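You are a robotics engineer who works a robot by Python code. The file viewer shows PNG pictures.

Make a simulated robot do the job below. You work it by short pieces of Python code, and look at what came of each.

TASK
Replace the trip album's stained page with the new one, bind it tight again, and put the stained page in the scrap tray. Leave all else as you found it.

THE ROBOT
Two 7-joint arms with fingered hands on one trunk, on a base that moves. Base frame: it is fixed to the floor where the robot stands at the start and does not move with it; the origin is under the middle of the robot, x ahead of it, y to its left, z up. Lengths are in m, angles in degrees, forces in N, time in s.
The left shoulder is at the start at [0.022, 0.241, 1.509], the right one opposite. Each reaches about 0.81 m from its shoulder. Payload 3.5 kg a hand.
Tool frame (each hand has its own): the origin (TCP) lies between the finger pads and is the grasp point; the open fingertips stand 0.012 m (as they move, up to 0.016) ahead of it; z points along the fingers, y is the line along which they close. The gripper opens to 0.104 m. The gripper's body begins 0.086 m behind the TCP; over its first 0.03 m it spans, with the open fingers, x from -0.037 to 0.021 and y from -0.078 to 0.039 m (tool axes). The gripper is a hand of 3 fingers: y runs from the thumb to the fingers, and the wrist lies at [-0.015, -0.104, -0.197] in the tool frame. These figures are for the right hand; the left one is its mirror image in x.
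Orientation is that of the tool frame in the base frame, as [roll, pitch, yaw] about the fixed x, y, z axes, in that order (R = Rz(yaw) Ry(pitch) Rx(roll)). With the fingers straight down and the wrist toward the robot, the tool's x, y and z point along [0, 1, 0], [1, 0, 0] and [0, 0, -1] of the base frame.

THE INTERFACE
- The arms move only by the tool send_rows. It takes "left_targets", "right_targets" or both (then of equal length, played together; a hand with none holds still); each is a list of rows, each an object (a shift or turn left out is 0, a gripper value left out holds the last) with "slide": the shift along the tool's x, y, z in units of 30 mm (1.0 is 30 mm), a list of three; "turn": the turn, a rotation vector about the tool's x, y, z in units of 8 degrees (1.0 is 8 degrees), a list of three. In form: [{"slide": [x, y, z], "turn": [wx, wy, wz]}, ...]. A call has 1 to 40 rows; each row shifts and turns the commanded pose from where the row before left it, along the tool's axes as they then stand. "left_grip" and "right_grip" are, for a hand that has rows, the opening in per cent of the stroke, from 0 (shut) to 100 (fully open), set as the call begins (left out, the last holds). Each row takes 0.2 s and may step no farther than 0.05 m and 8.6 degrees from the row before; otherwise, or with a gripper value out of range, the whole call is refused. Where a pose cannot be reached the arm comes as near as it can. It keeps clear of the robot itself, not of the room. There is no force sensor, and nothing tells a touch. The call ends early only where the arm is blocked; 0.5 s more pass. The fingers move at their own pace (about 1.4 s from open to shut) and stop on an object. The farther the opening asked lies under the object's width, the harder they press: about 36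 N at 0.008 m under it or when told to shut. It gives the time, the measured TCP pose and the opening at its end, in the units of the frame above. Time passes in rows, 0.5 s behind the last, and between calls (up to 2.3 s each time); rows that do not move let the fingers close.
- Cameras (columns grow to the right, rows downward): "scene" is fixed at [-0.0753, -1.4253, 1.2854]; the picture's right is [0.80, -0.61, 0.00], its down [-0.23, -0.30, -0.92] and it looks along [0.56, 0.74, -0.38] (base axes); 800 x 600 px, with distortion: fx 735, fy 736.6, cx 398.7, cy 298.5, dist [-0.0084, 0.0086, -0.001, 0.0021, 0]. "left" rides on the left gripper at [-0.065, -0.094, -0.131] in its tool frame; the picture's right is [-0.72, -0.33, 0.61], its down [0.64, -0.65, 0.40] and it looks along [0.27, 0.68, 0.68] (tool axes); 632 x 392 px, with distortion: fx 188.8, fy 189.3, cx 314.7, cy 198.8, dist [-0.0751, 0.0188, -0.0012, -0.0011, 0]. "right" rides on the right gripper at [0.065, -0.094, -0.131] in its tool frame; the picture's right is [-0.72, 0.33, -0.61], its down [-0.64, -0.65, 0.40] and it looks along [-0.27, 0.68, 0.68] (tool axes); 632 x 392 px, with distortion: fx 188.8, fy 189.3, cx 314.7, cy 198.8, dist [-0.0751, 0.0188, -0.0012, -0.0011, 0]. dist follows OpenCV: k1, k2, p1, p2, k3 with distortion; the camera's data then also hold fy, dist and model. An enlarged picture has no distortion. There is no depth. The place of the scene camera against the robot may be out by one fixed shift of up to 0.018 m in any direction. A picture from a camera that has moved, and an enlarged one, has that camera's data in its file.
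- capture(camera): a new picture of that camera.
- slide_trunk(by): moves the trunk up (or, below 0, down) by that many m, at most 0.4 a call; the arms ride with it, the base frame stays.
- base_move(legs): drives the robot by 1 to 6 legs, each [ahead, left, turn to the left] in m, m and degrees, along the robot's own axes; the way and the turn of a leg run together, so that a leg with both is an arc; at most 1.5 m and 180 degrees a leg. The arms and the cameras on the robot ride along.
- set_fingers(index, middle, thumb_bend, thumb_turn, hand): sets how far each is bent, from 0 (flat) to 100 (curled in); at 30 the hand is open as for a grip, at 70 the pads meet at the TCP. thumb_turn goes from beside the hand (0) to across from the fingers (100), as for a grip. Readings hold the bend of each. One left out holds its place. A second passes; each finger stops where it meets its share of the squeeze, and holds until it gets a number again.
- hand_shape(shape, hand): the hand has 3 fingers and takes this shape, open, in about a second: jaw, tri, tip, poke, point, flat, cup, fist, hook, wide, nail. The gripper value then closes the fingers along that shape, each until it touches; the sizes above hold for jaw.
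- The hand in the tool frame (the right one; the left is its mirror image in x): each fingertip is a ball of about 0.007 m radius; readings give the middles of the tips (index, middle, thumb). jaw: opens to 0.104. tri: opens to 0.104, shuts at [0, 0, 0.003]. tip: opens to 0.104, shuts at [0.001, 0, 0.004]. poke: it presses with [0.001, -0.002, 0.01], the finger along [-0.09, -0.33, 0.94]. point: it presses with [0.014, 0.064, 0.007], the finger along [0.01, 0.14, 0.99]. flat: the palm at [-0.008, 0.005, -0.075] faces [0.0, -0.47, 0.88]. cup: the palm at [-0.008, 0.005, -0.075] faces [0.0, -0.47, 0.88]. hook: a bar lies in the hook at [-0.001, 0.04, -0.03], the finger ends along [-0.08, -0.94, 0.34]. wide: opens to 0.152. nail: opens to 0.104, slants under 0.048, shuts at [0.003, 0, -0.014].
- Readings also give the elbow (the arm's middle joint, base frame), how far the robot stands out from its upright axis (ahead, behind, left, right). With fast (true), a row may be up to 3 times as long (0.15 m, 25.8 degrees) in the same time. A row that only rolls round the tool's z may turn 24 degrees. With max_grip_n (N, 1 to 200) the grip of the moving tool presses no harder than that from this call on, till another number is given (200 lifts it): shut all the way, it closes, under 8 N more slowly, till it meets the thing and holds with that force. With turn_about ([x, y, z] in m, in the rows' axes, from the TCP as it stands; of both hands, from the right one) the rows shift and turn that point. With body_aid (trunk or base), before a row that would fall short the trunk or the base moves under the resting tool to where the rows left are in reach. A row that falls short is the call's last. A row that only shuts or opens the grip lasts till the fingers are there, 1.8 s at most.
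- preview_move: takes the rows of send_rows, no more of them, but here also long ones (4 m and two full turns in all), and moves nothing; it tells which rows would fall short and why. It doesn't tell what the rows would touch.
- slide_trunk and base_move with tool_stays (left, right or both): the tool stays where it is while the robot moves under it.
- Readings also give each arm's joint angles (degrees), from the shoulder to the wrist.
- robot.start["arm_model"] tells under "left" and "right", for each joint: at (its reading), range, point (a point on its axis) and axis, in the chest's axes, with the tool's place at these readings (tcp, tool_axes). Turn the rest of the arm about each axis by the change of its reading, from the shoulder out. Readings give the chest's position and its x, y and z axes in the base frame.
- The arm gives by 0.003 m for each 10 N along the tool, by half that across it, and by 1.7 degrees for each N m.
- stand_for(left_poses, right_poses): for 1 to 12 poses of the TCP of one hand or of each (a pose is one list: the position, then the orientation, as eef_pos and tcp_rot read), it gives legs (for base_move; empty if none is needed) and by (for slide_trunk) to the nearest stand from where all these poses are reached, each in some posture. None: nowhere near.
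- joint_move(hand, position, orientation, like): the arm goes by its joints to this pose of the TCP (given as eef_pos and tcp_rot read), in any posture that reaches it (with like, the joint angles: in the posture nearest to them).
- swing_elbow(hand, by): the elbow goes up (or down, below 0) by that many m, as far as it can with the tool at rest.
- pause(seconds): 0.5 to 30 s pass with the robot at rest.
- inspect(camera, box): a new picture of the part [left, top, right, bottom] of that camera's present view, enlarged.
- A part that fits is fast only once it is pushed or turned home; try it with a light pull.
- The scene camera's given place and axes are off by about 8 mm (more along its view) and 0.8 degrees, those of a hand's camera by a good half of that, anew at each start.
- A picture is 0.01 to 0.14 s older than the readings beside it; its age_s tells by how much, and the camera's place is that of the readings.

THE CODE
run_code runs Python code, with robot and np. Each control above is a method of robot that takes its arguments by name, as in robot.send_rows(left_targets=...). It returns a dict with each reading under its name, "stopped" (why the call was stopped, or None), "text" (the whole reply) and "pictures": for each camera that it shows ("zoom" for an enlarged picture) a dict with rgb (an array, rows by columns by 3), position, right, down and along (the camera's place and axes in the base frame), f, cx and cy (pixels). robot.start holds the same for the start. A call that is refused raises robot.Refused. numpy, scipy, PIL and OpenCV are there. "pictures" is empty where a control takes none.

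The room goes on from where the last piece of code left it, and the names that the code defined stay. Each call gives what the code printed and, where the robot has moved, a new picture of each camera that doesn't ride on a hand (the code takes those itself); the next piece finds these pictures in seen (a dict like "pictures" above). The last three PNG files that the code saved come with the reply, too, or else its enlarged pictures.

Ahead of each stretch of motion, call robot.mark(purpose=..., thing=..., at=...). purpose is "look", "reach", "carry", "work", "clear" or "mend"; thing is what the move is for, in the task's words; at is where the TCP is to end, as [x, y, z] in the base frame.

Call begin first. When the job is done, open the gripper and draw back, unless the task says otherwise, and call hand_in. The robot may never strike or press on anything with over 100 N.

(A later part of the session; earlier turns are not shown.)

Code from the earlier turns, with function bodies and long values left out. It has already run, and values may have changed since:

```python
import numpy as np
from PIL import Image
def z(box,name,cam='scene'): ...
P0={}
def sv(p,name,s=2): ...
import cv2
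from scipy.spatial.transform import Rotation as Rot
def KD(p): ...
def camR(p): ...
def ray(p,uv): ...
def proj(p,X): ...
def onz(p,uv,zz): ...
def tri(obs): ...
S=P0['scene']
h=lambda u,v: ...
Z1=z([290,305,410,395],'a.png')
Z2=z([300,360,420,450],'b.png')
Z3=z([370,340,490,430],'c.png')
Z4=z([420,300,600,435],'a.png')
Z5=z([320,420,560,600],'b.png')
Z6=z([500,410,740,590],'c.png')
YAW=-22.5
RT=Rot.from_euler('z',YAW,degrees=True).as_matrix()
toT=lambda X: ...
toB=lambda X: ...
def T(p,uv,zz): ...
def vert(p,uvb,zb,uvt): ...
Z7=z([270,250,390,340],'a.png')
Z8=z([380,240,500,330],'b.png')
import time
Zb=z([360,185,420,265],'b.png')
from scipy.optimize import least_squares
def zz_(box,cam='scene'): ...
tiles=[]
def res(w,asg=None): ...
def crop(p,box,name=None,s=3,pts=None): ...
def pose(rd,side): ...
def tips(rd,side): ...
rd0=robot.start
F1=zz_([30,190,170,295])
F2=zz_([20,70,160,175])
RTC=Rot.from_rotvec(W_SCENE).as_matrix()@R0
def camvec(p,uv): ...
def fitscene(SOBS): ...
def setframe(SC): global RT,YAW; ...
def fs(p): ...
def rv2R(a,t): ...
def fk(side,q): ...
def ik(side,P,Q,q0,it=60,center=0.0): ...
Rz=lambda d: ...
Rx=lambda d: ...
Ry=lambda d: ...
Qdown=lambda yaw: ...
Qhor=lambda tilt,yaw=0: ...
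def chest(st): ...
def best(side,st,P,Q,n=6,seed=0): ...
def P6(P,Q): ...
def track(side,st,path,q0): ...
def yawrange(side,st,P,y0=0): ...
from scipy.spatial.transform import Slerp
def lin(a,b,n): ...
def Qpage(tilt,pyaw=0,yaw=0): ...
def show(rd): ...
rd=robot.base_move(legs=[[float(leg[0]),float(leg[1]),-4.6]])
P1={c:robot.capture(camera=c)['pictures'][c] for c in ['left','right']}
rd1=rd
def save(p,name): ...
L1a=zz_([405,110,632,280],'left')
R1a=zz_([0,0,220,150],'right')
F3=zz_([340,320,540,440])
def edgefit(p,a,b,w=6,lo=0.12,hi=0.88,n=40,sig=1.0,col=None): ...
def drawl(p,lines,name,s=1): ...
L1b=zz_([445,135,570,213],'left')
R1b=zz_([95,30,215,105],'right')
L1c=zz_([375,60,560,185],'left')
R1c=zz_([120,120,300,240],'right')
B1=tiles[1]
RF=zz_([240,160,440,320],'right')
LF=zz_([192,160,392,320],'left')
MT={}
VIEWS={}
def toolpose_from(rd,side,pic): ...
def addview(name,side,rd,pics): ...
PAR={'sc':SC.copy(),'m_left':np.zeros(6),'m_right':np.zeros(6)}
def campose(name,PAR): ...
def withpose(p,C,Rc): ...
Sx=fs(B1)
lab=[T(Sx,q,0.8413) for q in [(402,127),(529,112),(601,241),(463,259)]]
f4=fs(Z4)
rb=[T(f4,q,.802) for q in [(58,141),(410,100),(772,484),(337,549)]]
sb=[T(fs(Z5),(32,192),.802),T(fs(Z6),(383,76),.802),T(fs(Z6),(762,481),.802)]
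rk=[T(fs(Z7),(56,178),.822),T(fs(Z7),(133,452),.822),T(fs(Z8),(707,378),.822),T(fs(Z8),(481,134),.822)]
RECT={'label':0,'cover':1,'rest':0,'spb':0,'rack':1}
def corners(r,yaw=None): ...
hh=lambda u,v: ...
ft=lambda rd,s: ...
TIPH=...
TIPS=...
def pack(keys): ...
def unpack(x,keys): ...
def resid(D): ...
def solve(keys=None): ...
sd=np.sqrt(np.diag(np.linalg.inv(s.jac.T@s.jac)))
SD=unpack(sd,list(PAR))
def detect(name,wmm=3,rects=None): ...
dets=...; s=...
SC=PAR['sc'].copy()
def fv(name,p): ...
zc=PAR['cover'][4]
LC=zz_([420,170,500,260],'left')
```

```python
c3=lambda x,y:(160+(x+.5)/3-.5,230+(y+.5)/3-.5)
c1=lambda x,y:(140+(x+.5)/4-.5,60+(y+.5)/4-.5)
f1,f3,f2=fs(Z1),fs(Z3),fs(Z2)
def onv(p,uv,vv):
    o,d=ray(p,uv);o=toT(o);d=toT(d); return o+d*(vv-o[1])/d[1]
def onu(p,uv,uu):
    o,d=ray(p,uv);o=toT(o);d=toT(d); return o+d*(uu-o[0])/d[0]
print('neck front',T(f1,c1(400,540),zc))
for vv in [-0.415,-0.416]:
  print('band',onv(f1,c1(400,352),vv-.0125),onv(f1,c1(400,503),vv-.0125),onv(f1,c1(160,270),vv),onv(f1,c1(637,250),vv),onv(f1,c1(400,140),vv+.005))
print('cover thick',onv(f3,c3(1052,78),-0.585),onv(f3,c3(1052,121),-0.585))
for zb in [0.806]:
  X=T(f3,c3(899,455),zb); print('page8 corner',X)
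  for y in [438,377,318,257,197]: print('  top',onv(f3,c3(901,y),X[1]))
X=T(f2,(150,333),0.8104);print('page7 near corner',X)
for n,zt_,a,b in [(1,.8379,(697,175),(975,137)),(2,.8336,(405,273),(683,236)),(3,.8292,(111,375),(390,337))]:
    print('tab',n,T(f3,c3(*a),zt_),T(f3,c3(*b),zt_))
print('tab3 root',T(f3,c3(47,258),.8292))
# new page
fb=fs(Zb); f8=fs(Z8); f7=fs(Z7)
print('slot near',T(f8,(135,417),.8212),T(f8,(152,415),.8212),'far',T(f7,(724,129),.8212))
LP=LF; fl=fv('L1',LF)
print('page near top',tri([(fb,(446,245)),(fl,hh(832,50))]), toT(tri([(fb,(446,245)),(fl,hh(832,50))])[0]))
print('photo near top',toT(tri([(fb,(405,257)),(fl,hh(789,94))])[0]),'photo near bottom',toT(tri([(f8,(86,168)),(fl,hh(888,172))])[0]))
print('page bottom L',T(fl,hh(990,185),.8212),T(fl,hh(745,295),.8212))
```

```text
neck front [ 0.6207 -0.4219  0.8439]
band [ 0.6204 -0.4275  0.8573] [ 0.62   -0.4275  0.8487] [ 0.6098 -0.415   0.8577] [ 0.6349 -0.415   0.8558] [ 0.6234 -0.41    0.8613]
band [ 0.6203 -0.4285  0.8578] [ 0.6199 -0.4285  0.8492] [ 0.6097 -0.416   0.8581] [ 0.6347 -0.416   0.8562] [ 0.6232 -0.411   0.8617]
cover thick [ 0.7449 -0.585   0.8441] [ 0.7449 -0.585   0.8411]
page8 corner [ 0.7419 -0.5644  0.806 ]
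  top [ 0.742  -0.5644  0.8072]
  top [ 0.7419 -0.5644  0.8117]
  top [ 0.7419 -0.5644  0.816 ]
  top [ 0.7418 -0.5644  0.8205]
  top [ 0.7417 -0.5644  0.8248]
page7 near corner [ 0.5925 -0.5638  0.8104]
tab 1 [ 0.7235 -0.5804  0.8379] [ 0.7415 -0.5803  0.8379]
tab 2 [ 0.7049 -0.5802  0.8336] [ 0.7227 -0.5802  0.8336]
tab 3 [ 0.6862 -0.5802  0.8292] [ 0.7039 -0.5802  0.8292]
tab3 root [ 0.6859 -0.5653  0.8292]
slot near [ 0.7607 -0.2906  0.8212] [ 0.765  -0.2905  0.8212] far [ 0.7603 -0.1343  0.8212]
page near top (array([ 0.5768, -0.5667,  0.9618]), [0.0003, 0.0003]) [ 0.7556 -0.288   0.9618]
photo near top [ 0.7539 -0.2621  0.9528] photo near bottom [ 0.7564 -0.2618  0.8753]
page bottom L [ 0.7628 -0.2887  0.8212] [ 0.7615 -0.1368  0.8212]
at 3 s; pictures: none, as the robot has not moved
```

```python
def circ(c,r,n=48): 
    t=np.linspace(0,2*np.pi,n+1); return toB(np.array(c)+r*np.c_[np.cos(t),np.sin(t),0*t])
def overlay(p,polys,name,box=None,s=2):
    img=p['rgb']; box=box or (0,0,img.shape[1],img.shape[0])
    im=cv2.resize(np.ascontiguousarray(img[box[1]:box[3],box[0]:box[2]]),None,fx=s,fy=s,interpolation=cv2.INTER_CUBIC)
    for X in polys:
        q=(proj(p,X)-box[:2]+.5)*s-.5
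        if len(q)==1: cv2.drawMarker(im,tuple(int(round(a)) for a in q[0]),(255,0,0),cv2.MARKER_CROSS,9)
        else: cv2.polylines(im,[(q*16).astype(np.int32)],False,(255,0,0),1,cv2.LINE_AA,4)
    if name: Image.fromarray(im).save(name)
    return im
CAP=[np.array([0.6222,-0.4155]),np.array([0.7122,-0.4155])]
pl=[circ([*c,zz],.0125) for c in CAP for zz in (0.8573,0.8487)]+[circ([*c,.8439],.008) for c in CAP]
overlay(fv('L1',LC),pl,'a.png',(100,10,420,340),3); overlay(fs(Z1),pl,'b.png',(150,30,760,230),2)

def tpose(rd,side):
    P,Q=pose(rd,side); return toT(P),RT.T@Q
CMD={s:(toT(VIEWS[n]['P']+PAR['v_'+n][:3]),RT.T@Rot.from_rotvec(PAR['v_'+n][3:]).as_matrix()@VIEWS[n]['Q']) for s,n in [('left','L1'),('right','R1')]}
def smooth_path(start,way,v=0.035,w=7.5,rnd=0.35,n=None,ease=True):
    """poses along start->way..., corners rounded, eased at both ends"""
    K=[start]+[(np.array(p,float),q) for p,q in way]
    seg=[max(np.linalg.norm(b[0]-a[0])/v,np.degrees(Rot.from_matrix(a[1].T@b[1]).magnitude())/w,1e-6) for a,b in zip(K[:-1],K[1:])]
    s=np.r_[0,np.cumsum(seg)]; sl=Slerp(s,Rot.from_matrix([k[1] for k in K])); Ps=np.array([k[0] for k in K])
    f=lambda t:(np.array([np.interp(t,s,Ps[:,i]) for i in range(3)]),sl(np.clip(t,0,s[-1])).as_matrix())
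    def g(t):
        for i in range(1,len(K)-1):
            r=rnd*min(seg[i-1],seg[i])
            if r>0 and abs(t-s[i])<r:
                a=(t-s[i]+r)/(2*r); A,B,C=f(s[i]-r),K[i],f(s[i]+r)
                m=lambda X,Y:(X[0]*(1-a)+Y[0]*a,Slerp([0,1],Rot.from_matrix([X[1],Y[1]]))(a).as_matrix())
                return m(m(A,B),m(B,C))
        return f(t)
    if n is None: n=int(np.ceil(s[-1]+(1.5 if ease and s[-1]>1.5 else 0)))
    wt=np.ones(n)
    if ease and n>=4: wt[0]=wt[-1]=.45; wt[1]=wt[-2]=.85
    return [g(t) for t in np.cumsum(wt)/wt.sum()*s[-1]]
def torows(start,poses):
    rows=[];P,Q=start
    for p,q in poses:
        rows.append({'slide':[float(x) for x in Q.T@(p-P)/0.03],'turn':[float(x) for x in np.degrees(Rot.from_matrix(Q.T@q).as_rotvec())/8]}); P,Q=p,q
    return rows
HIST=[]
def send(L=None,R=None,lg=None,rg=None,preview=False,**kw):
    global rd
    a={}; n=max(len(L or []),len(R or []))
    for s,ps,g in [('left',L,lg),('right',R,rg)]:
        if ps is None: continue
        ps=list(ps)+[ps[-1]]*(n-len(ps)); a[s+'_targets']=torows(CMD[s],ps)
        if g is not None and not preview: a[s+'_grip']=float(g)
    if preview:
        r=robot.preview_move(**a); print(r['text']); return r
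    rd=robot.send_rows(**a,**kw)
    for s,ps in [('left',L),('right',R)]:
        if ps is None: continue
        CMD[s]=(np.array(ps[-1][0]),ps[-1][1]); P,Q=tpose(rd,s)
        print(s,'t',rd['clock'],'at',P,'err mm',((P-CMD[s][0])*1e3).round(1),'deg',np.degrees(Rot.from_matrix(Q@CMD[s][1].T).as_rotvec()).round(1),'w',rd[s+'_width'],'q',rd[s+'_joint angles'])
    if rd['stopped']: print('STOPPED',rd['stopped'])
    HIST.append((dict(CMD),{k:v for k,v in rd.items() if k!='pictures'}))
    return rd
def mark(purpose,thing,at): robot.mark(purpose=purpose,thing=thing,at=[float(x) for x in toB(at)])
OFF=np.array([-0.0025,0.001,0])   # cap's axis in the tool frame
def cappose(c,zz,yaw):
    Q=Qdown(yaw); return np.array([c[0],c[1],zz])-Q@OFF,Q
Lw=((0.57,-0.12,1.12),Qdown(-45))
pL=smooth_path(CMD['left'],[Lw],n=12); pR=smooth_path(CMD['right'],[cappose(CAP[0],1.085,-30)],v=.04)
print(len(pL),len(pR)); send(L=pL,R=pR,preview=True)
a=torows(CMD['right'],[cappose(CAP[0],1.085,-30)]+[cappose(CAP[0],1.045,y) for y in range(-30,271,20)])
print(robot.preview_move(right_targets=a)['text'])
a=torows(CMD['right'],[cappose(CAP[0],1.085,-30)]+[cappose(CAP[0],1.045,y) for y in range(-30,-101,-10)])
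print(robot.preview_move(right_targets=a)['text'])
```

```text
12 14
right hand would fall short: row 12 (row 12: the arm would meet the robot's body; short by 0.025 m and 3.0 degrees; the last pose is in reach with the trunk moved by 0.15 m; with body_aid the robot looks for a place from which the rows are in reach)
left fingertips at the last pose, as now bent (base frame): [[0.49, -0.395, 1.117], [0.506, -0.389, 1.116], [0.452, -0.284, 1.118]]
right fingertips at the last pose, as now bent (base frame): [[0.443, -0.67, 1.083], [0.43, -0.68, 1.082], [0.369, -0.579, 1.084]]
right hand would fall short: row 1, 2, 3, 4, 5, 6, 7, 8, 9, 10, 11, 12, 13, 14, 15, 16, 17 (row 1: the arm would meet the robot's body; short by 0.144 m and 15.0 degrees; another posture of the arm reaches the last pose; with body_aid the robot looks for a place from which the rows are in reach)
right fingertips at the last pose, as now bent (base frame): [[0.388, -0.684, 1.042], [0.372, -0.679, 1.041], [0.429, -0.575, 1.043]]
right hand would fall short: row 1, 2, 3, 4, 5, 6, 7, 8, 9 (row 1: the arm would meet the robot's body; short by 0.144 m and 15.0 degrees; another posture of the arm reaches the last pose; with body_aid the robot looks for a place from which the rows are in reach)
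right fingertips at the last pose, as now bent (base frame): [[0.378, -0.681, 1.042], [0.363, -0.672, 1.041], [0.438, -0.58, 1.043]]
at 3 s; pictures: scene, a.png, b.png
```

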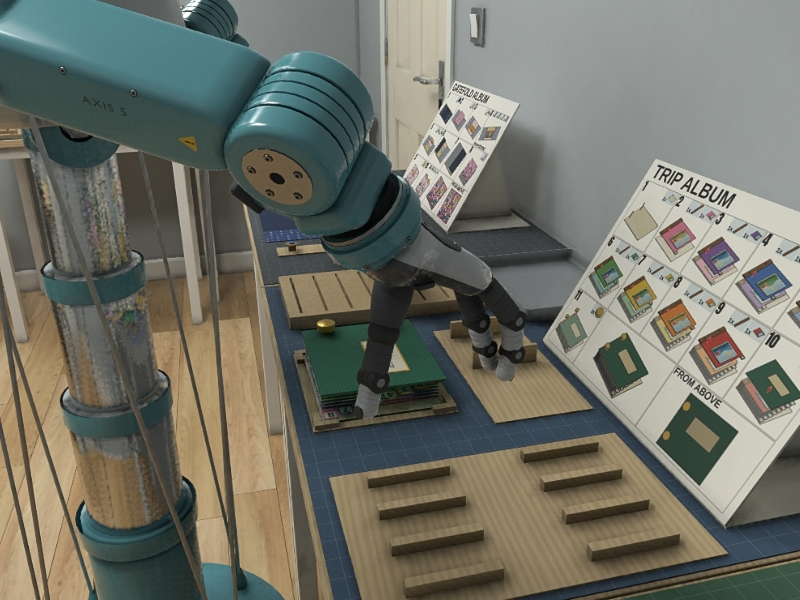

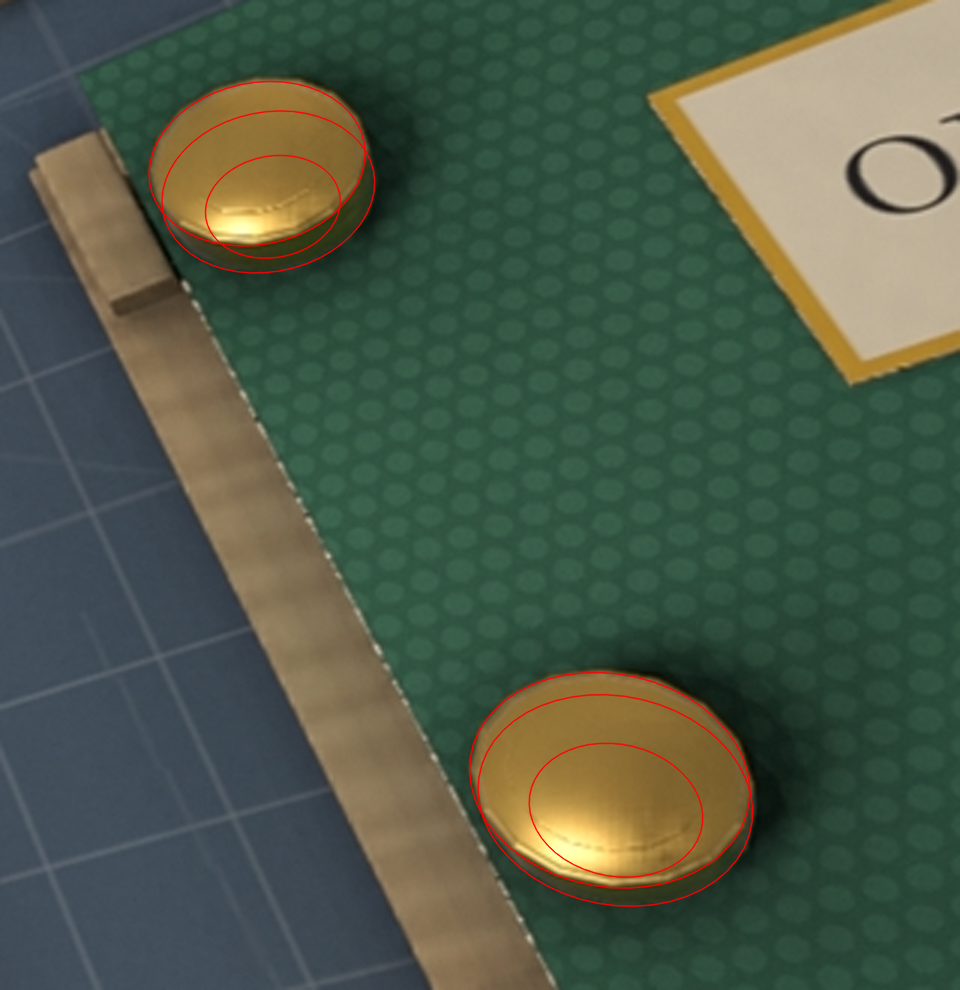

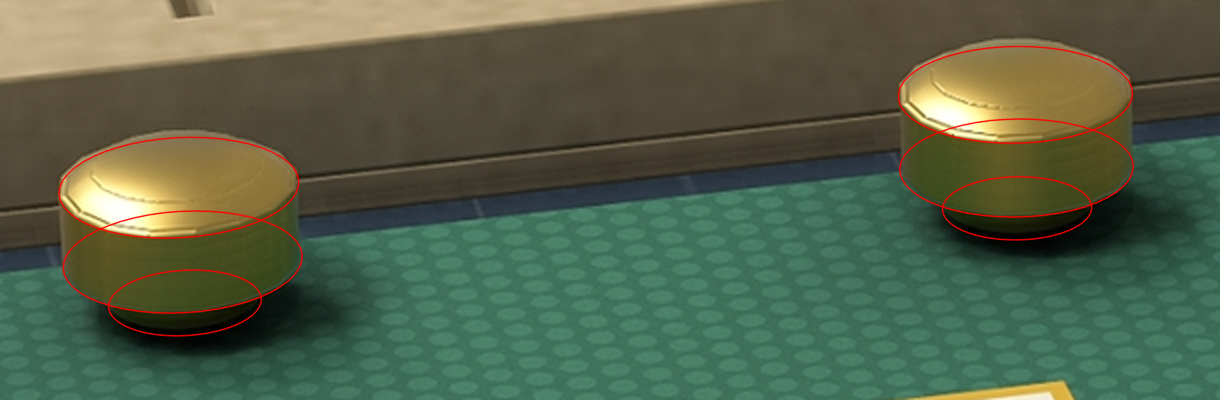

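```python
import re
def pv(side,poses,short=True):
    r=robot.preview_move(**{side+'_targets':torows(CMD[side],poses)}); t=r['text'].split('\n')[0]; return t[:260]
for c in CAP:
  for zz in [0.975,1.01,1.045]:
    ys=list(range(40,301,20)); print(c[0],zz,'up',pv('right',[cappose(c,zz,y) for y in ys]))
    ys=list(range(40,-81,-10)); print(c[0],zz,'down',pv('right',[cappose(c,zz,y) for y in ys]))
```

```text
0.6222 0.975 up right hand would fall short: row 11, 12, 13, 14 (row 11: the arm would meet the other arm; short by 0.001 m and 7.0 degrees; the last pose is in reach with the trunk moved by -0.2 m; with body_aid the robot looks for a place from which the rows are in reach)
0.6222 0.975 down right hand would fall short: row 4, 5, 6, 7, 8, 9, 10, 11, 12, 13 (row 4: the arm would meet the robot's body; short by 0.001 m and 4.0 degrees; the last pose is in reach with the trunk moved by -0.15 m; with body_aid the robot looks for a place from which the
0.6222 1.01 up right hand would fall short: row 12, 13, 14 (row 12: the arm would meet the other arm; short by 0.0 m and 3.0 degrees; the last pose is in reach with the trunk moved by -0.2 m; with body_aid the robot looks for a place from which the rows are in reach)
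0.6222 1.01 down right hand would fall short: row 4, 5, 6, 7, 8, 9, 10, 11, 12, 13 (row 4: the arm would meet the robot's body; short by 0.0 m and 8.0 degrees; the last pose is in reach with the trunk moved by -0.1 m; with body_aid the robot looks for a place from which the ro
0.6222 1.045 up right hand would fall short: row 13, 14 (row 13: the arm would meet the other arm; short by 0.001 m and 3.0 degrees; the last pose is in reach with the trunk moved by -0.15 m; with body_aid the robot looks for a place from which the rows are in reach)
0.6222 1.045 down right hand would fall short: row 4, 5, 6, 7, 8, 9, 10, 11, 12, 13 (row 4: the arm would meet the robot's body; short by 0.0 m and 4.0 degrees; the last pose is in reach with the trunk moved by -0.05 m; with body_aid the robot looks for a place from which the r
0.7122 0.975 up right hand would fall short: row 12, 13, 14 (row 12: joint 7 at its end (1 is at the shoulder); short by 0.001 m and 7.0 degrees; the last pose is in reach with the trunk moved by -0.05 m; with body_aid the robot looks for a place from which the rows are in re
0.7122 0.975 down right hand would fall short: row 11, 12, 13 (row 11: the arm would meet the other arm; short by 0.001 m and 7.0 degrees; another posture of the arm reaches the last pose; with body_aid the robot looks for a place from which the rows are in reach)
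0.7122 1.01 up right hand would fall short: row 13, 14 (row 13: joint 7 at its end (1 is at the shoulder); short by 0.001 m and 16.0 degrees; another posture of the arm reaches the last pose; with body_aid the robot looks for a place from which the rows are in reach)
0.7122 1.01 down every row is in reach
0.7122 1.045 up right hand would fall short: row 13, 14 (row 13: joint 7 at its end (1 is at the shoulder); short by 0.003 m and 9.0 degrees; another posture of the arm reaches the last pose; with body_aid the robot looks for a place from which the rows are in reach)
0.7122 1.045 down right hand would fall short: row 12, 13 (row 12: the arm would meet the robot's body; short by 0.0 m and 3.0 degrees; another posture of the arm reaches the last pose; with body_aid the robot looks for a place from which the rows are in reach)
at 3 s; pictures: scene
```

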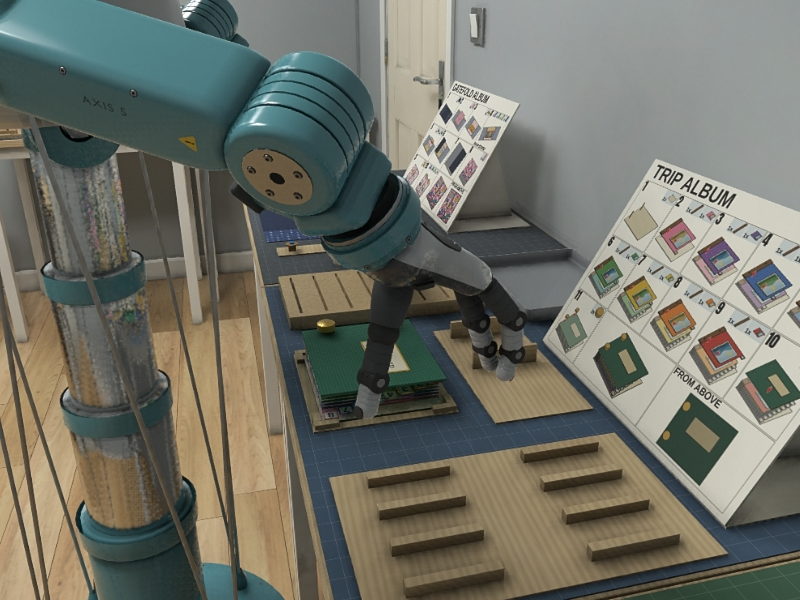

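```python
pL=smooth_path(CMD['left'],[Lw],n=12); pR=smooth_path(CMD['right'],[cappose(CAP[0],1.075,32)],v=.042)
r=send(L=pL,R=pR,preview=True)
assert 'fall short' not in r['text']
mark('reach','near screw cap',[*CAP[0],0.885])
send(L=pL,R=pR,rg=42)
rdA=rd; PA={c:robot.capture(camera=c)['pictures'][c] for c in ['left','right']}
rd=robot.slide_trunk(by=-0.19); print(rd['text']); show(rd)
P2={c:robot.capture(camera=c)['pictures'][c] for c in ['left','right']}; rd2=rd
sv(P2['left'],'a.png'); sv(P2['right'],'b.png')
```

```text
every row is in reach
left fingertips at the last pose, as now bent (base frame): [[0.49, -0.395, 1.117], [0.506, -0.389, 1.116], [0.452, -0.284, 1.118]]
right fingertips at the last pose, as now bent (base frame): [[0.458, -0.612, 1.073], [0.461, -0.629, 1.072], [0.343, -0.635, 1.074]]
left t 6.4 at [ 0.5683 -0.1216  1.1208] err mm [-1.7 -1.6  0.8] deg [-0.1 -0.4 -0.2] w 0.1037 q [28.6, 59.8, -60.4, 124.9, 56.0, -47.4, -6.4]
right t 6.4 at [ 0.6198 -0.4129  1.0759] err mm [-0.2  1.   0.9] deg [-0.2 -0.2  0.2] w 0.044 q [-24.3, 12.3, -24.3, 132.6, -8.6, -69.3, 13.9]
clock: 9.3
left_eef_pos: [0.4734, -0.3377, 0.9309]
left_tcp_rot: [179.8, -0.2, 21.4]
left_width: 0.1037
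left_shape: jaw
left_bend: [30.0, 30.0, 30.0, 97.0]
left_fingertips: [[-0.0058, 0.0589, 0.0035], [0.0105, 0.0598, 0.0034], [0.0001, -0.0594, 0.0017]]
left_joint angles: [24.0, 60.0, -54.4, 127.8, 53.4, -49.0, -6.5]
left_elbow: [0.3084, 0.0042, 1.1634]
right_eef_pos: [0.4011, -0.6254, 0.8873]
right_tcp_rot: [179.9, 0.2, 98.6]
right_width: 0.044
right_shape: jaw
right_bend: [53.0, 53.0, 53.0, 100.0]
right_fingertips: [[0.0058, 0.0291, 0.0039], [-0.0111, 0.028, 0.0033], [0.0, -0.0291, 0.002]]
right_joint angles: [-26.8, 9.8, -23.0, 134.8, -10.4, -67.2, 10.8]
right_elbow: [0.0376, -0.7471, 1.0444]
trunk travel left (down, up): [-0.413, 0.341]
robot x, y, heading: [0.1493, -0.4744, -5.0]
stands out: [0.364, 0.24, 0.562, 0.345]
chest position: [0.1685, -0.4782, 1.32]
chest axes: [[0.9947, -0.0866, -0.0546], [0.0868, 0.9962, 0.0], [0.0543, -0.0047, 0.9985]]
t 9.3 stopped None
left T [ 0.5691 -0.1197  0.9309] rot [179.8  -0.2  45. ] w 0.1037 q [24.0, 60.0, -54.4, 127.8, 53.4, -49.0, -6.5] el [0.28 0.13 1.16]
right T [ 0.6181 -0.4122  0.8873] rot [179.9   0.2 122.2] w 0.044 q [-26.8, 9.8, -23.0, 134.8, -10.4, -67.2, 10.8] el [ 0.33 -0.67  1.04]
at 9 s; pictures: scene, a.png, b.png
```

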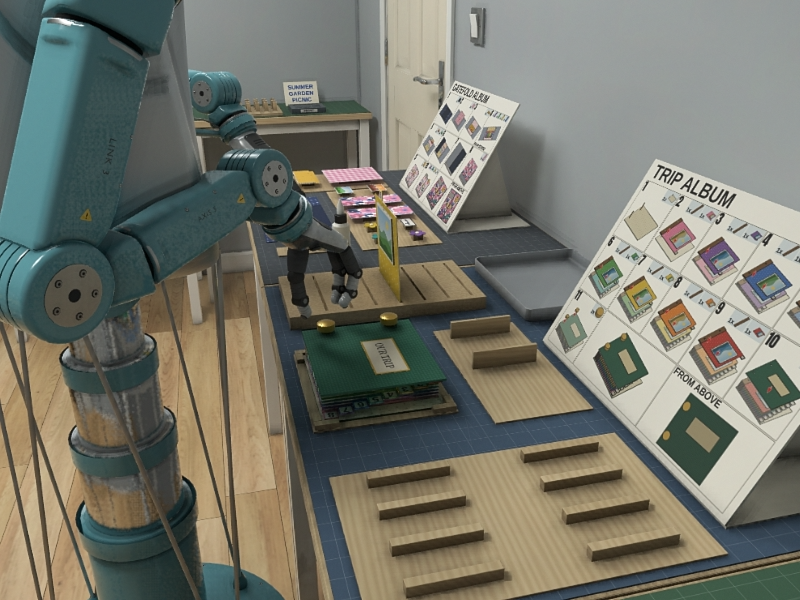

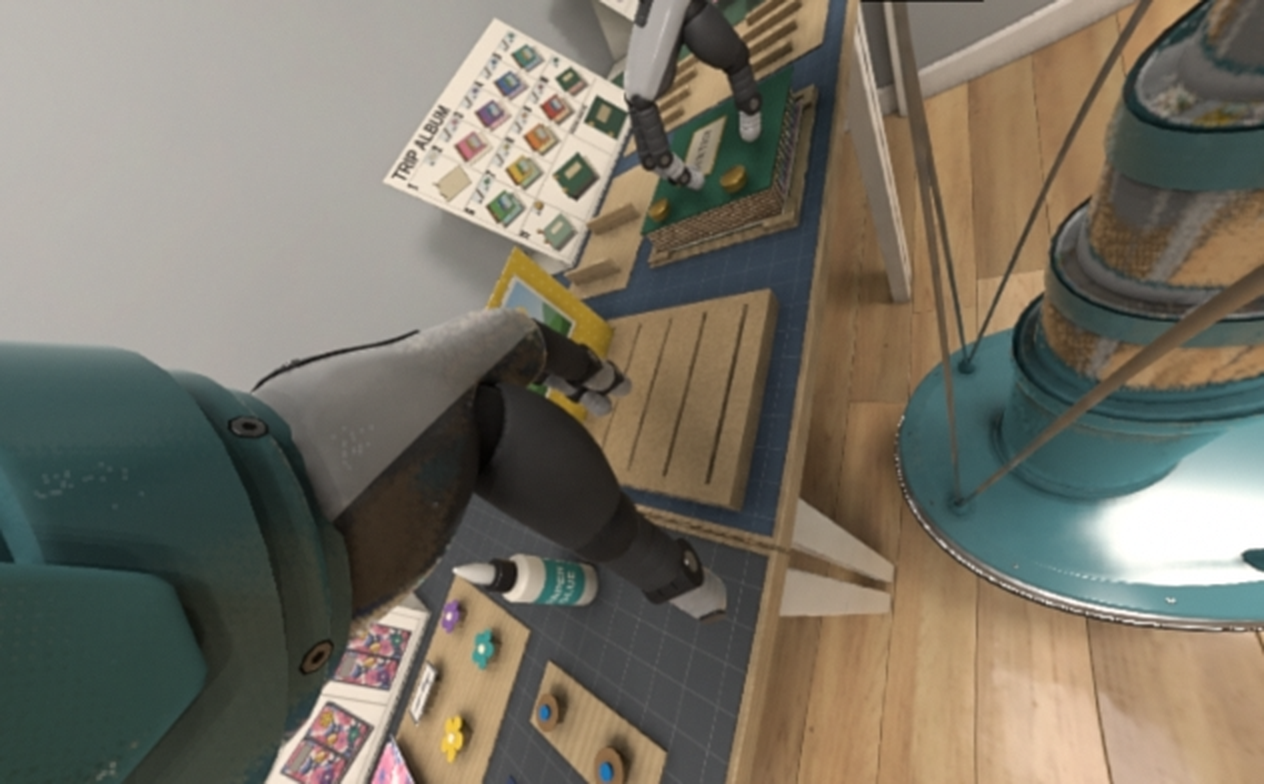

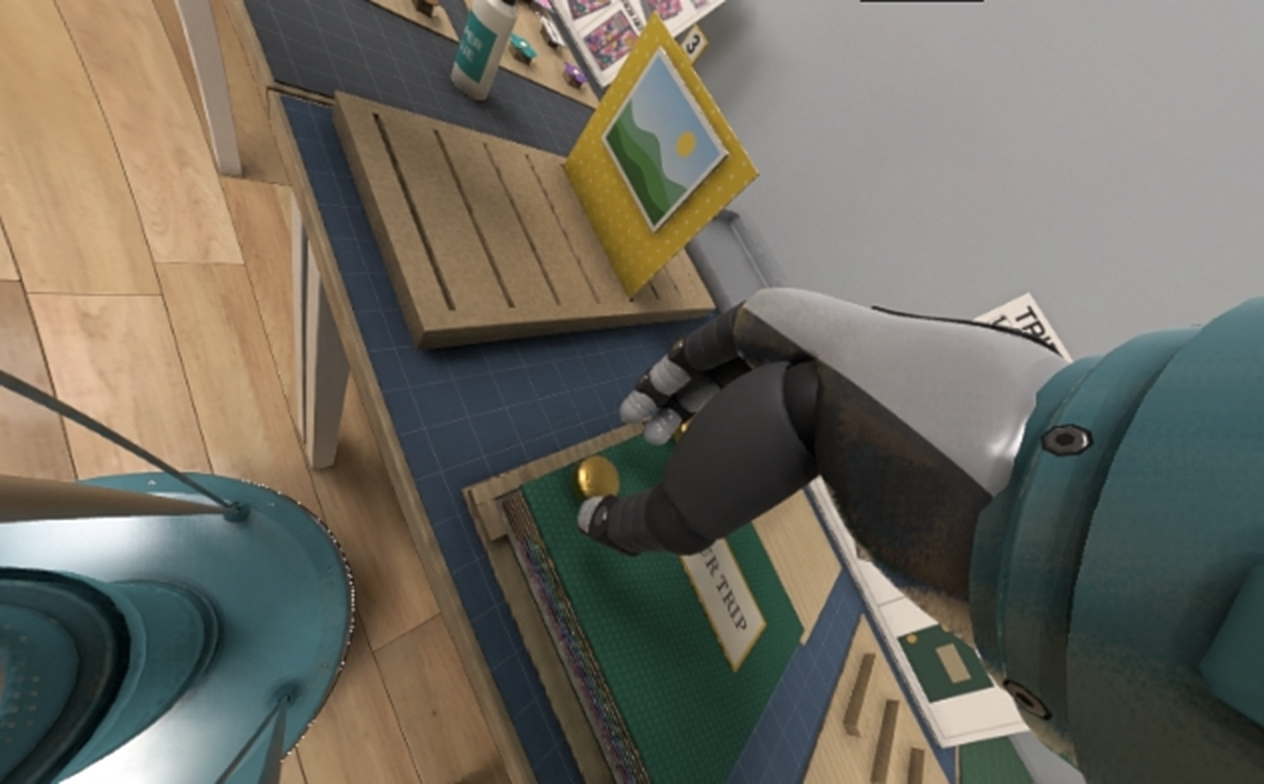

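```python
import ast
def pvtips(side,slide):
    t=robot.preview_move(**{side+'_targets':[{'slide':[float(x) for x in np.array(slide)/0.03]}]})['text']
    m=re.search(side+r' fingertips at the last pose[^:]*: (\[\[.*\]\])',t); return np.array(ast.literal_eval(m.group(1)))
def cmdpose(side,n=10):
    """the pose from which rows start, as the preview states it"""
    P,Q=pose(rd,side); F=ft(rd,side); A=[];B=[]
    for base in [np.zeros(3),np.array([.08,0,-.03]),np.array([0,0,-.09])]:
        for k in range(n):
            s=base+Q.T@(np.ones(3)*k*1e-3/n); A+=list(F+s);B+=list(pvtips(side,s))
    A=np.array(A);B=np.array(B); Rr=Rot.align_vectors(B-B.mean(0),A-A.mean(0))[0].as_matrix(); t=B.mean(0)-Rr@A.mean(0)
    return toT(t),RT.T@Rr
t0=time.time()
for s in ['left','right']:
    c=cmdpose(s); print(s,c[0],Rot.from_matrix(c[1]).as_euler('xyz',degrees=True),'read',tpose(rd,s)[0]); CMD[s]=c
print(time.time()-t0)
def scenetips(box,name,side='right',extra=[],s=1):
    p=zz_(box); q=fs(p); C=q['position']; pl=[]
    for X,r_ in zip(tips(rd,side),[.007,.007,.0083]):
        d=(X-C)/np.linalg.norm(X-C); a=np.cross(d,[0,0,1]);a/=np.linalg.norm(a);b=np.cross(d,a); t=np.linspace(0,2*np.pi,33)
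        pl.append(X+r_*(np.outer(np.cos(t),a)+np.outer(np.sin(t),b)))
    overlay(q,pl+extra,name,s=s); return p
G1=scenetips([280,260,400,350],'a.png',s=2)
R2a=zz_([215,190,385,340],'right'); R2b=zz_([150,30,400,190],'right'); L2a=zz_([280,30,420,160],'left')
addview('R2','right',rd2,[R2a,R2b,P2['right']]); addview('L2','left',rd2,[L2a,P2['left']])
overlay(fv('R2',R2a),pl+[corners(PAR[k],YAW)[[0,1,2,3,0]] for k in ['cover','label']],'b.png'); overlay(fv('L2',L2a),pl+[corners(PAR[k],YAW)[[0,1,2,3,0]] for k in ['cover','label','rest']],'c.png')
print(toT(VIEWS['R2']['P']))
```

```text
left [ 0.5697 -0.12    0.9295] [179.8179   0.0187  45.1253] read [ 0.5691 -0.1197  0.9309]
right [ 0.6187 -0.4128  0.885 ] [179.7689  -0.0111 122.2813] read [ 0.6181 -0.4122  0.8873]
9.096173763275146
[ 0.6191 -0.4124  0.8865]
at 9 s; pictures: scene, a.png, b.png, c.png
```

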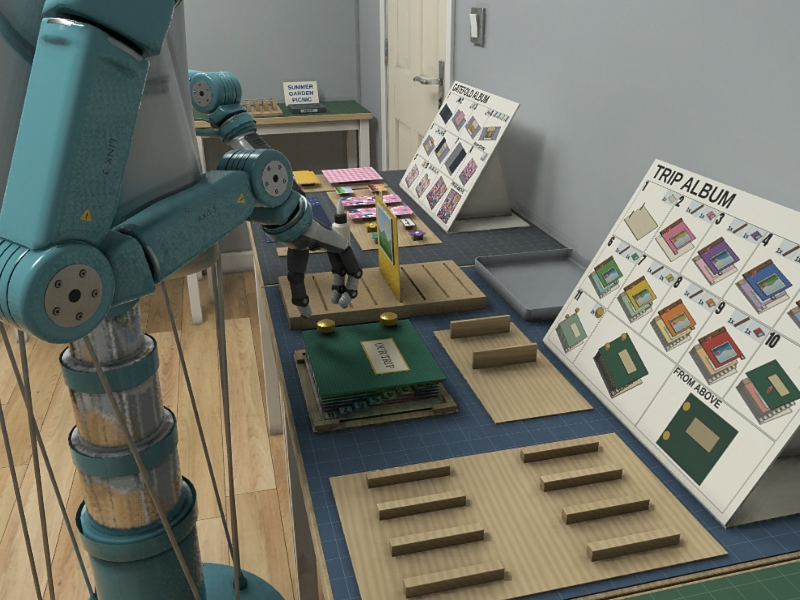

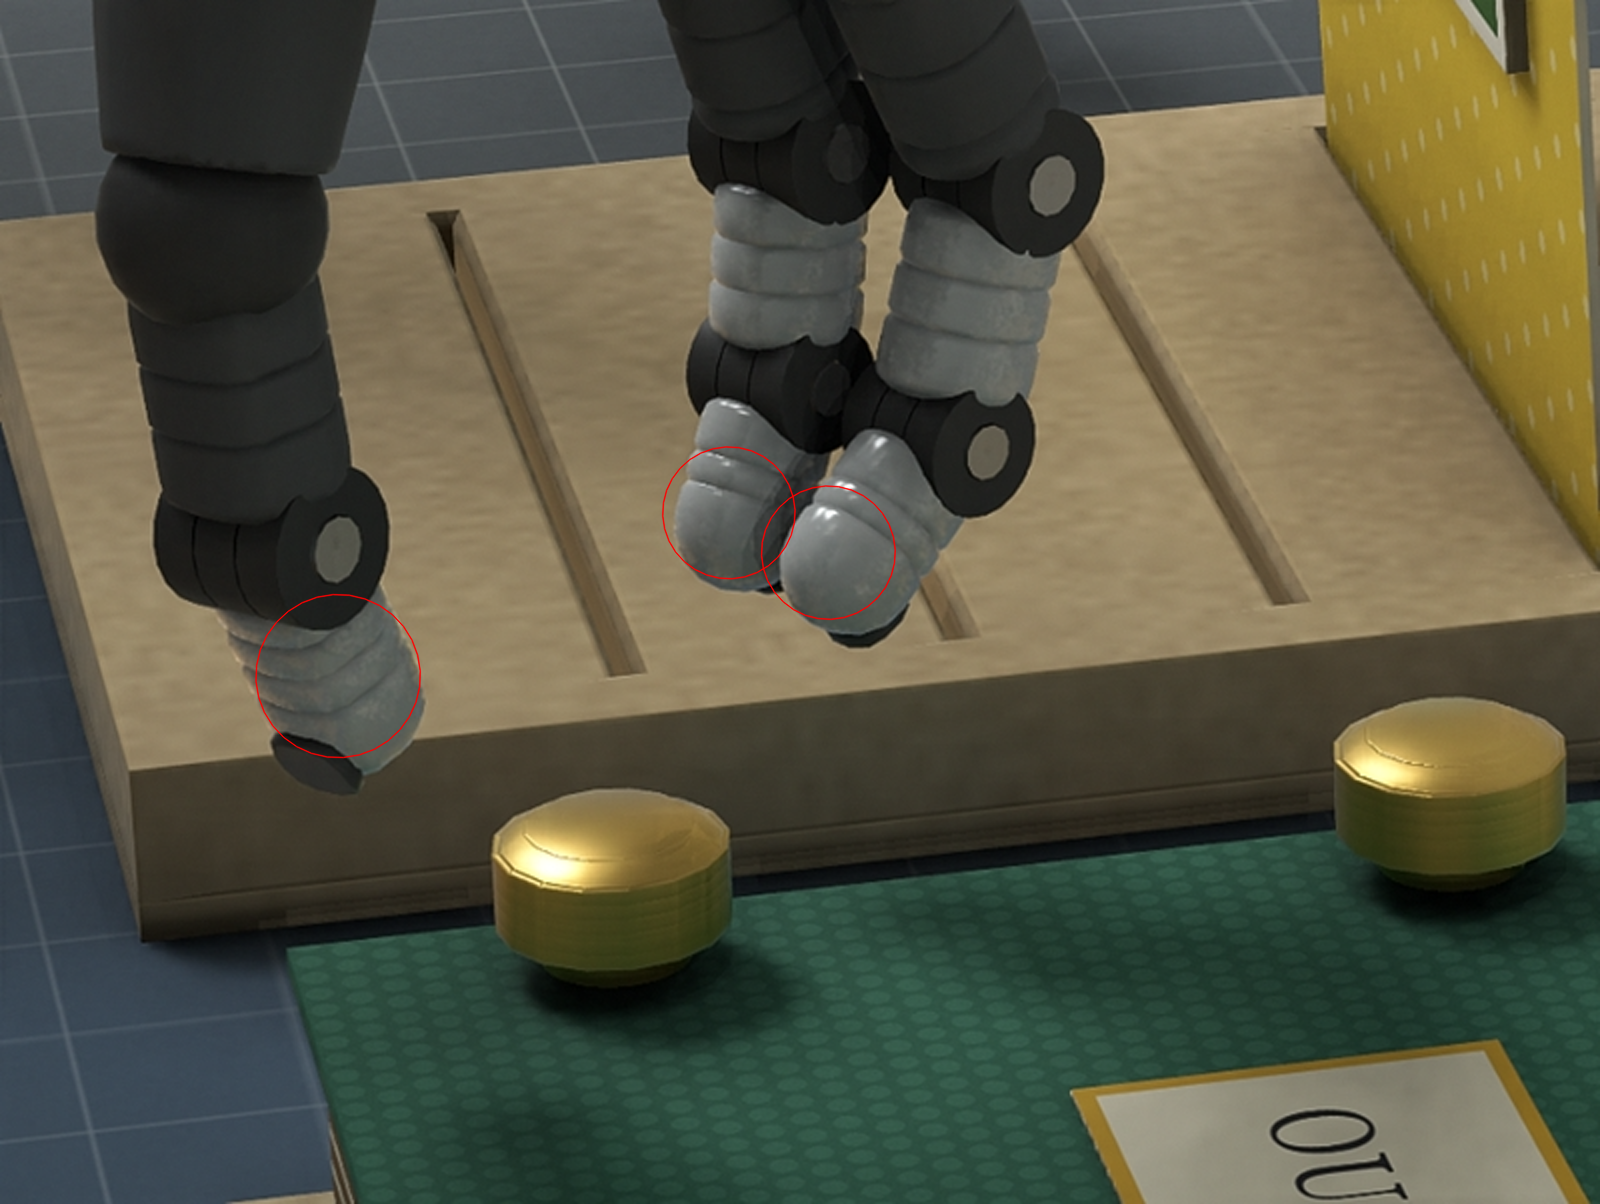

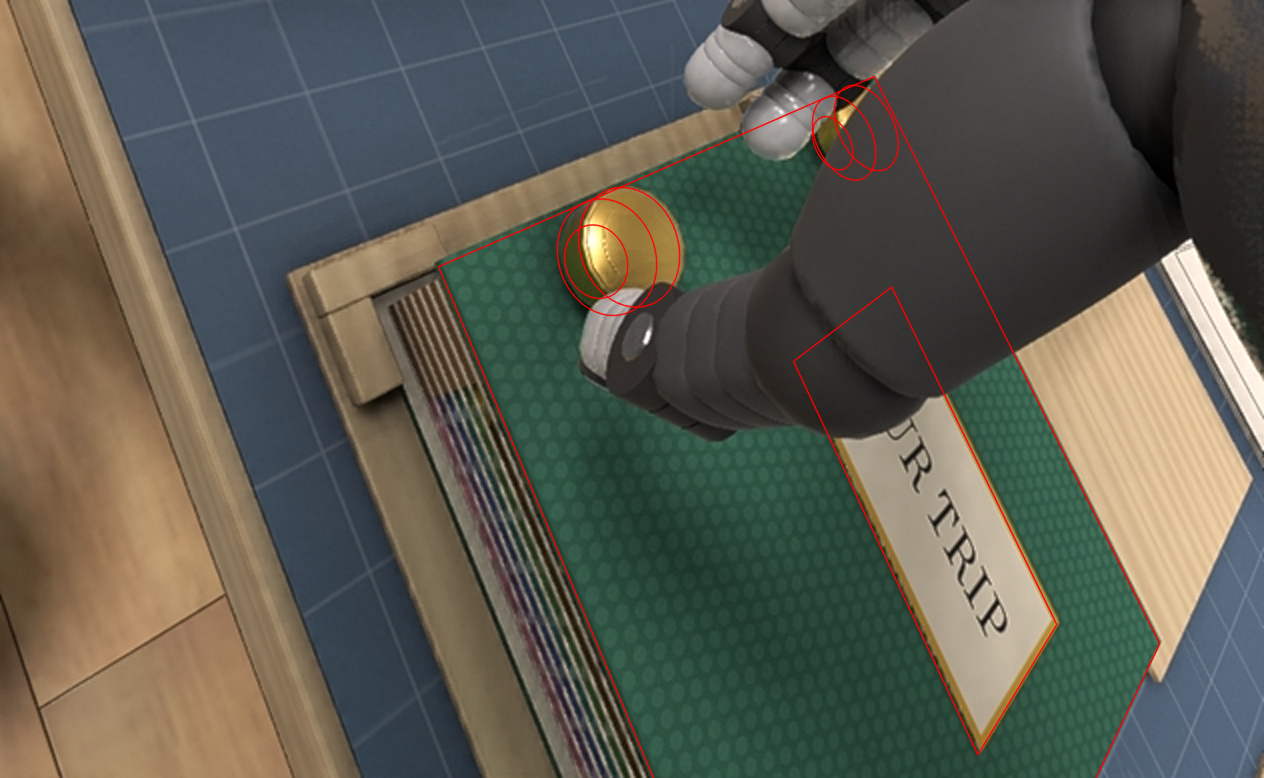

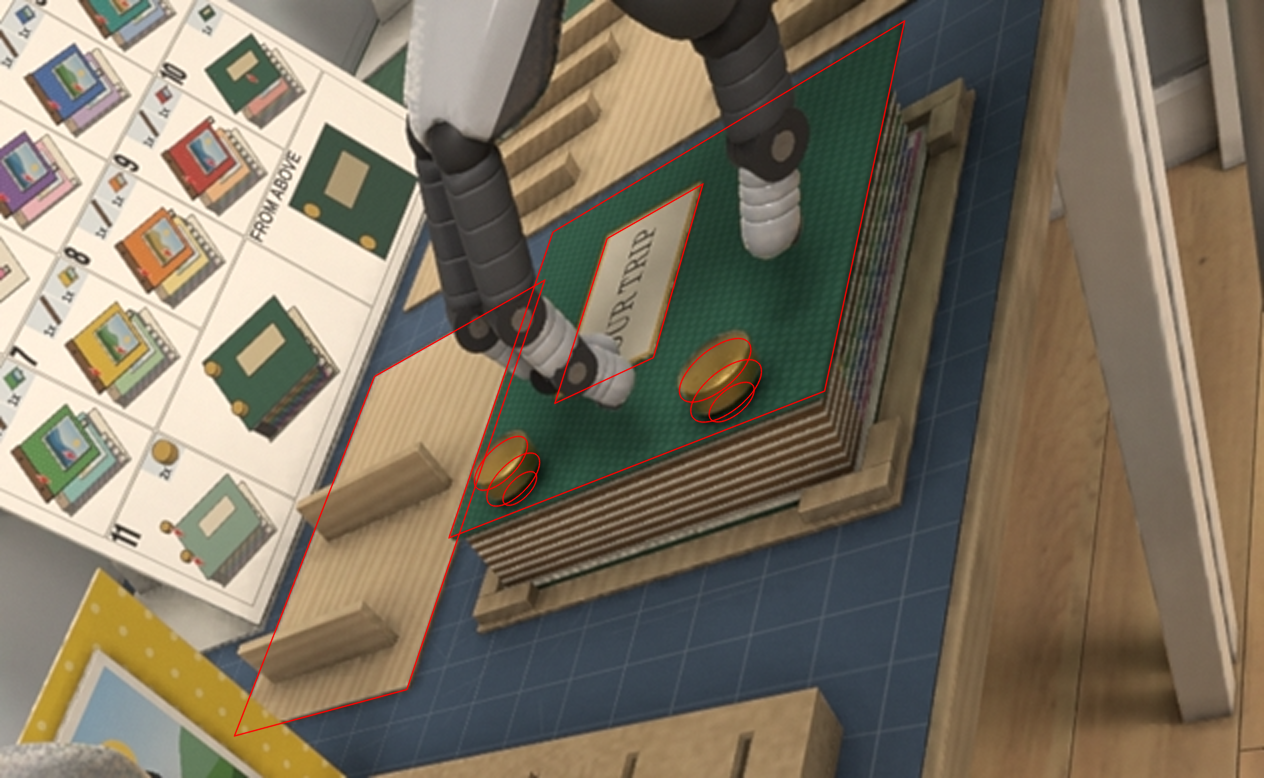

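```python
ZG=0.8570
g=cappose(CAP[0],ZG,32)
mark('reach','near screw cap',g[0])
send(R=smooth_path(CMD['right'],[g],v=.012),rg=38)
send(R=[g],rg=0,max_grip_n=30)
print(ft(rd,'right'),rd['right_bend'])
def capcenter(F):
    s=least_squares(lambda c:np.linalg.norm(F[:,:2]-c[:2],axis=1)-c[2]-np.array([.007,.007,.0083]),[0,0,.012]); return s.x
print(capcenter(ft(rd,'right')))
G2=scenetips([280,270,400,360],'a.png',s=1)
print(pv('right',[cappose(CAP[0],ZG,y) for y in range(52,290,20)]))
```

```text
right t 10.4 at [ 0.6208 -0.4143  0.8575] err mm [ 0.8 -0.4  0.5] deg [-0.2  0.3 -0.3] w 0.0371 q [-25.4, 13.0, -24.5, 129.1, -10.5, -62.5, 16.0]
right t 12.1 at [ 0.6196 -0.4138  0.8576] err mm [-0.5  0.1  0.6] deg [-0.1  0.4 -0.2] w 0.012 q [-25.5, 13.0, -24.5, 129.0, -10.5, -62.4, 16.0]
[[ 0.0058  0.0109  0.0041]
 [-0.0113  0.0151  0.0043]
 [-0.0002 -0.016   0.0028]] [67.0, 64.0, 63.0, 100.0]
[-0.0059  0.0002  0.0089]
every row is in reach
at 12 s; pictures: scene, a.png
```

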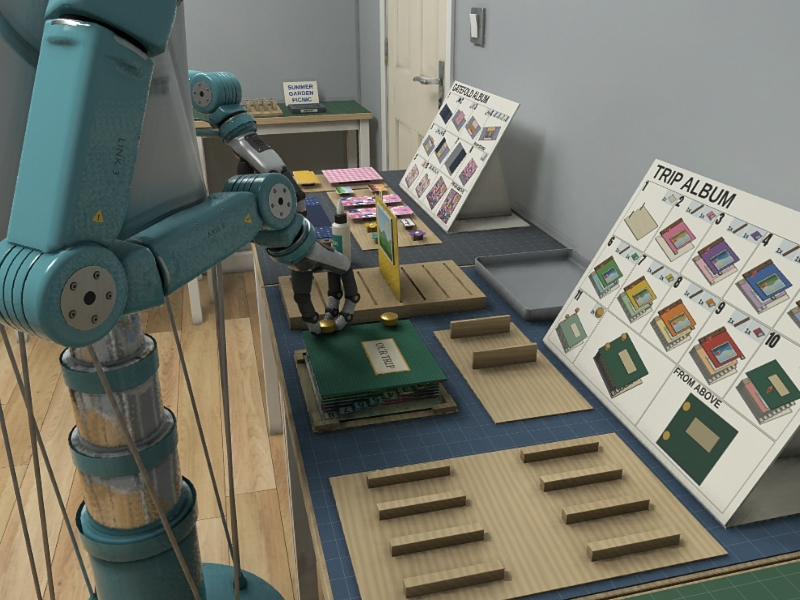

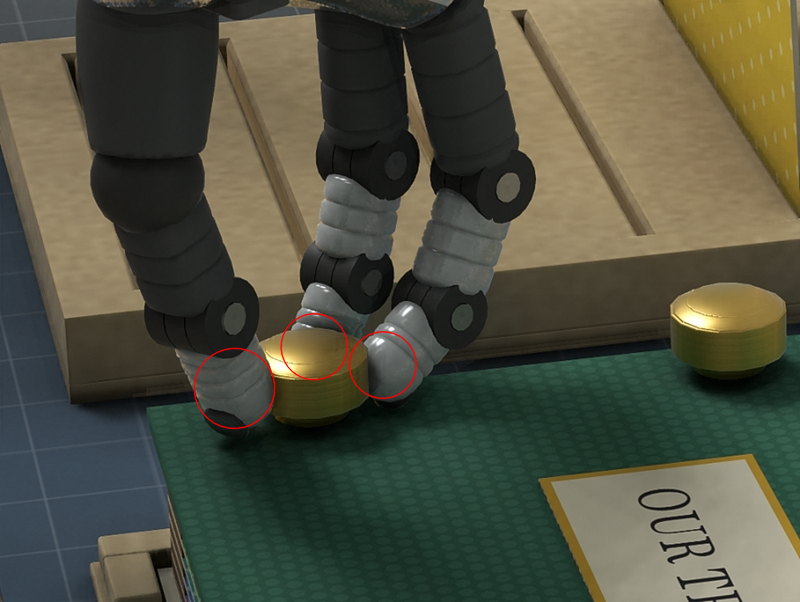

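```python
def handcam(side,p,tp=None):
    P,Q=tp if tp is not None else CMD[side]; P=toB(P);Q=RT@Q; m=PAR['m_'+side]
    return withpose(p,P+Q@(MT[side][0]+m[:3]),Q@Rot.from_rotvec(m[3:]).as_matrix()@MT[side][1])
a=zz_([260,190,365,285],'right'); sv(a,'a.png'); b=zz_([320,55,425,120],'left'); sv(b,'b.png')
c=zz_([295,305,365,345]); save(c,'c.png')
```

```text
at 12 s; pictures: a.png, b.png, c.png
```

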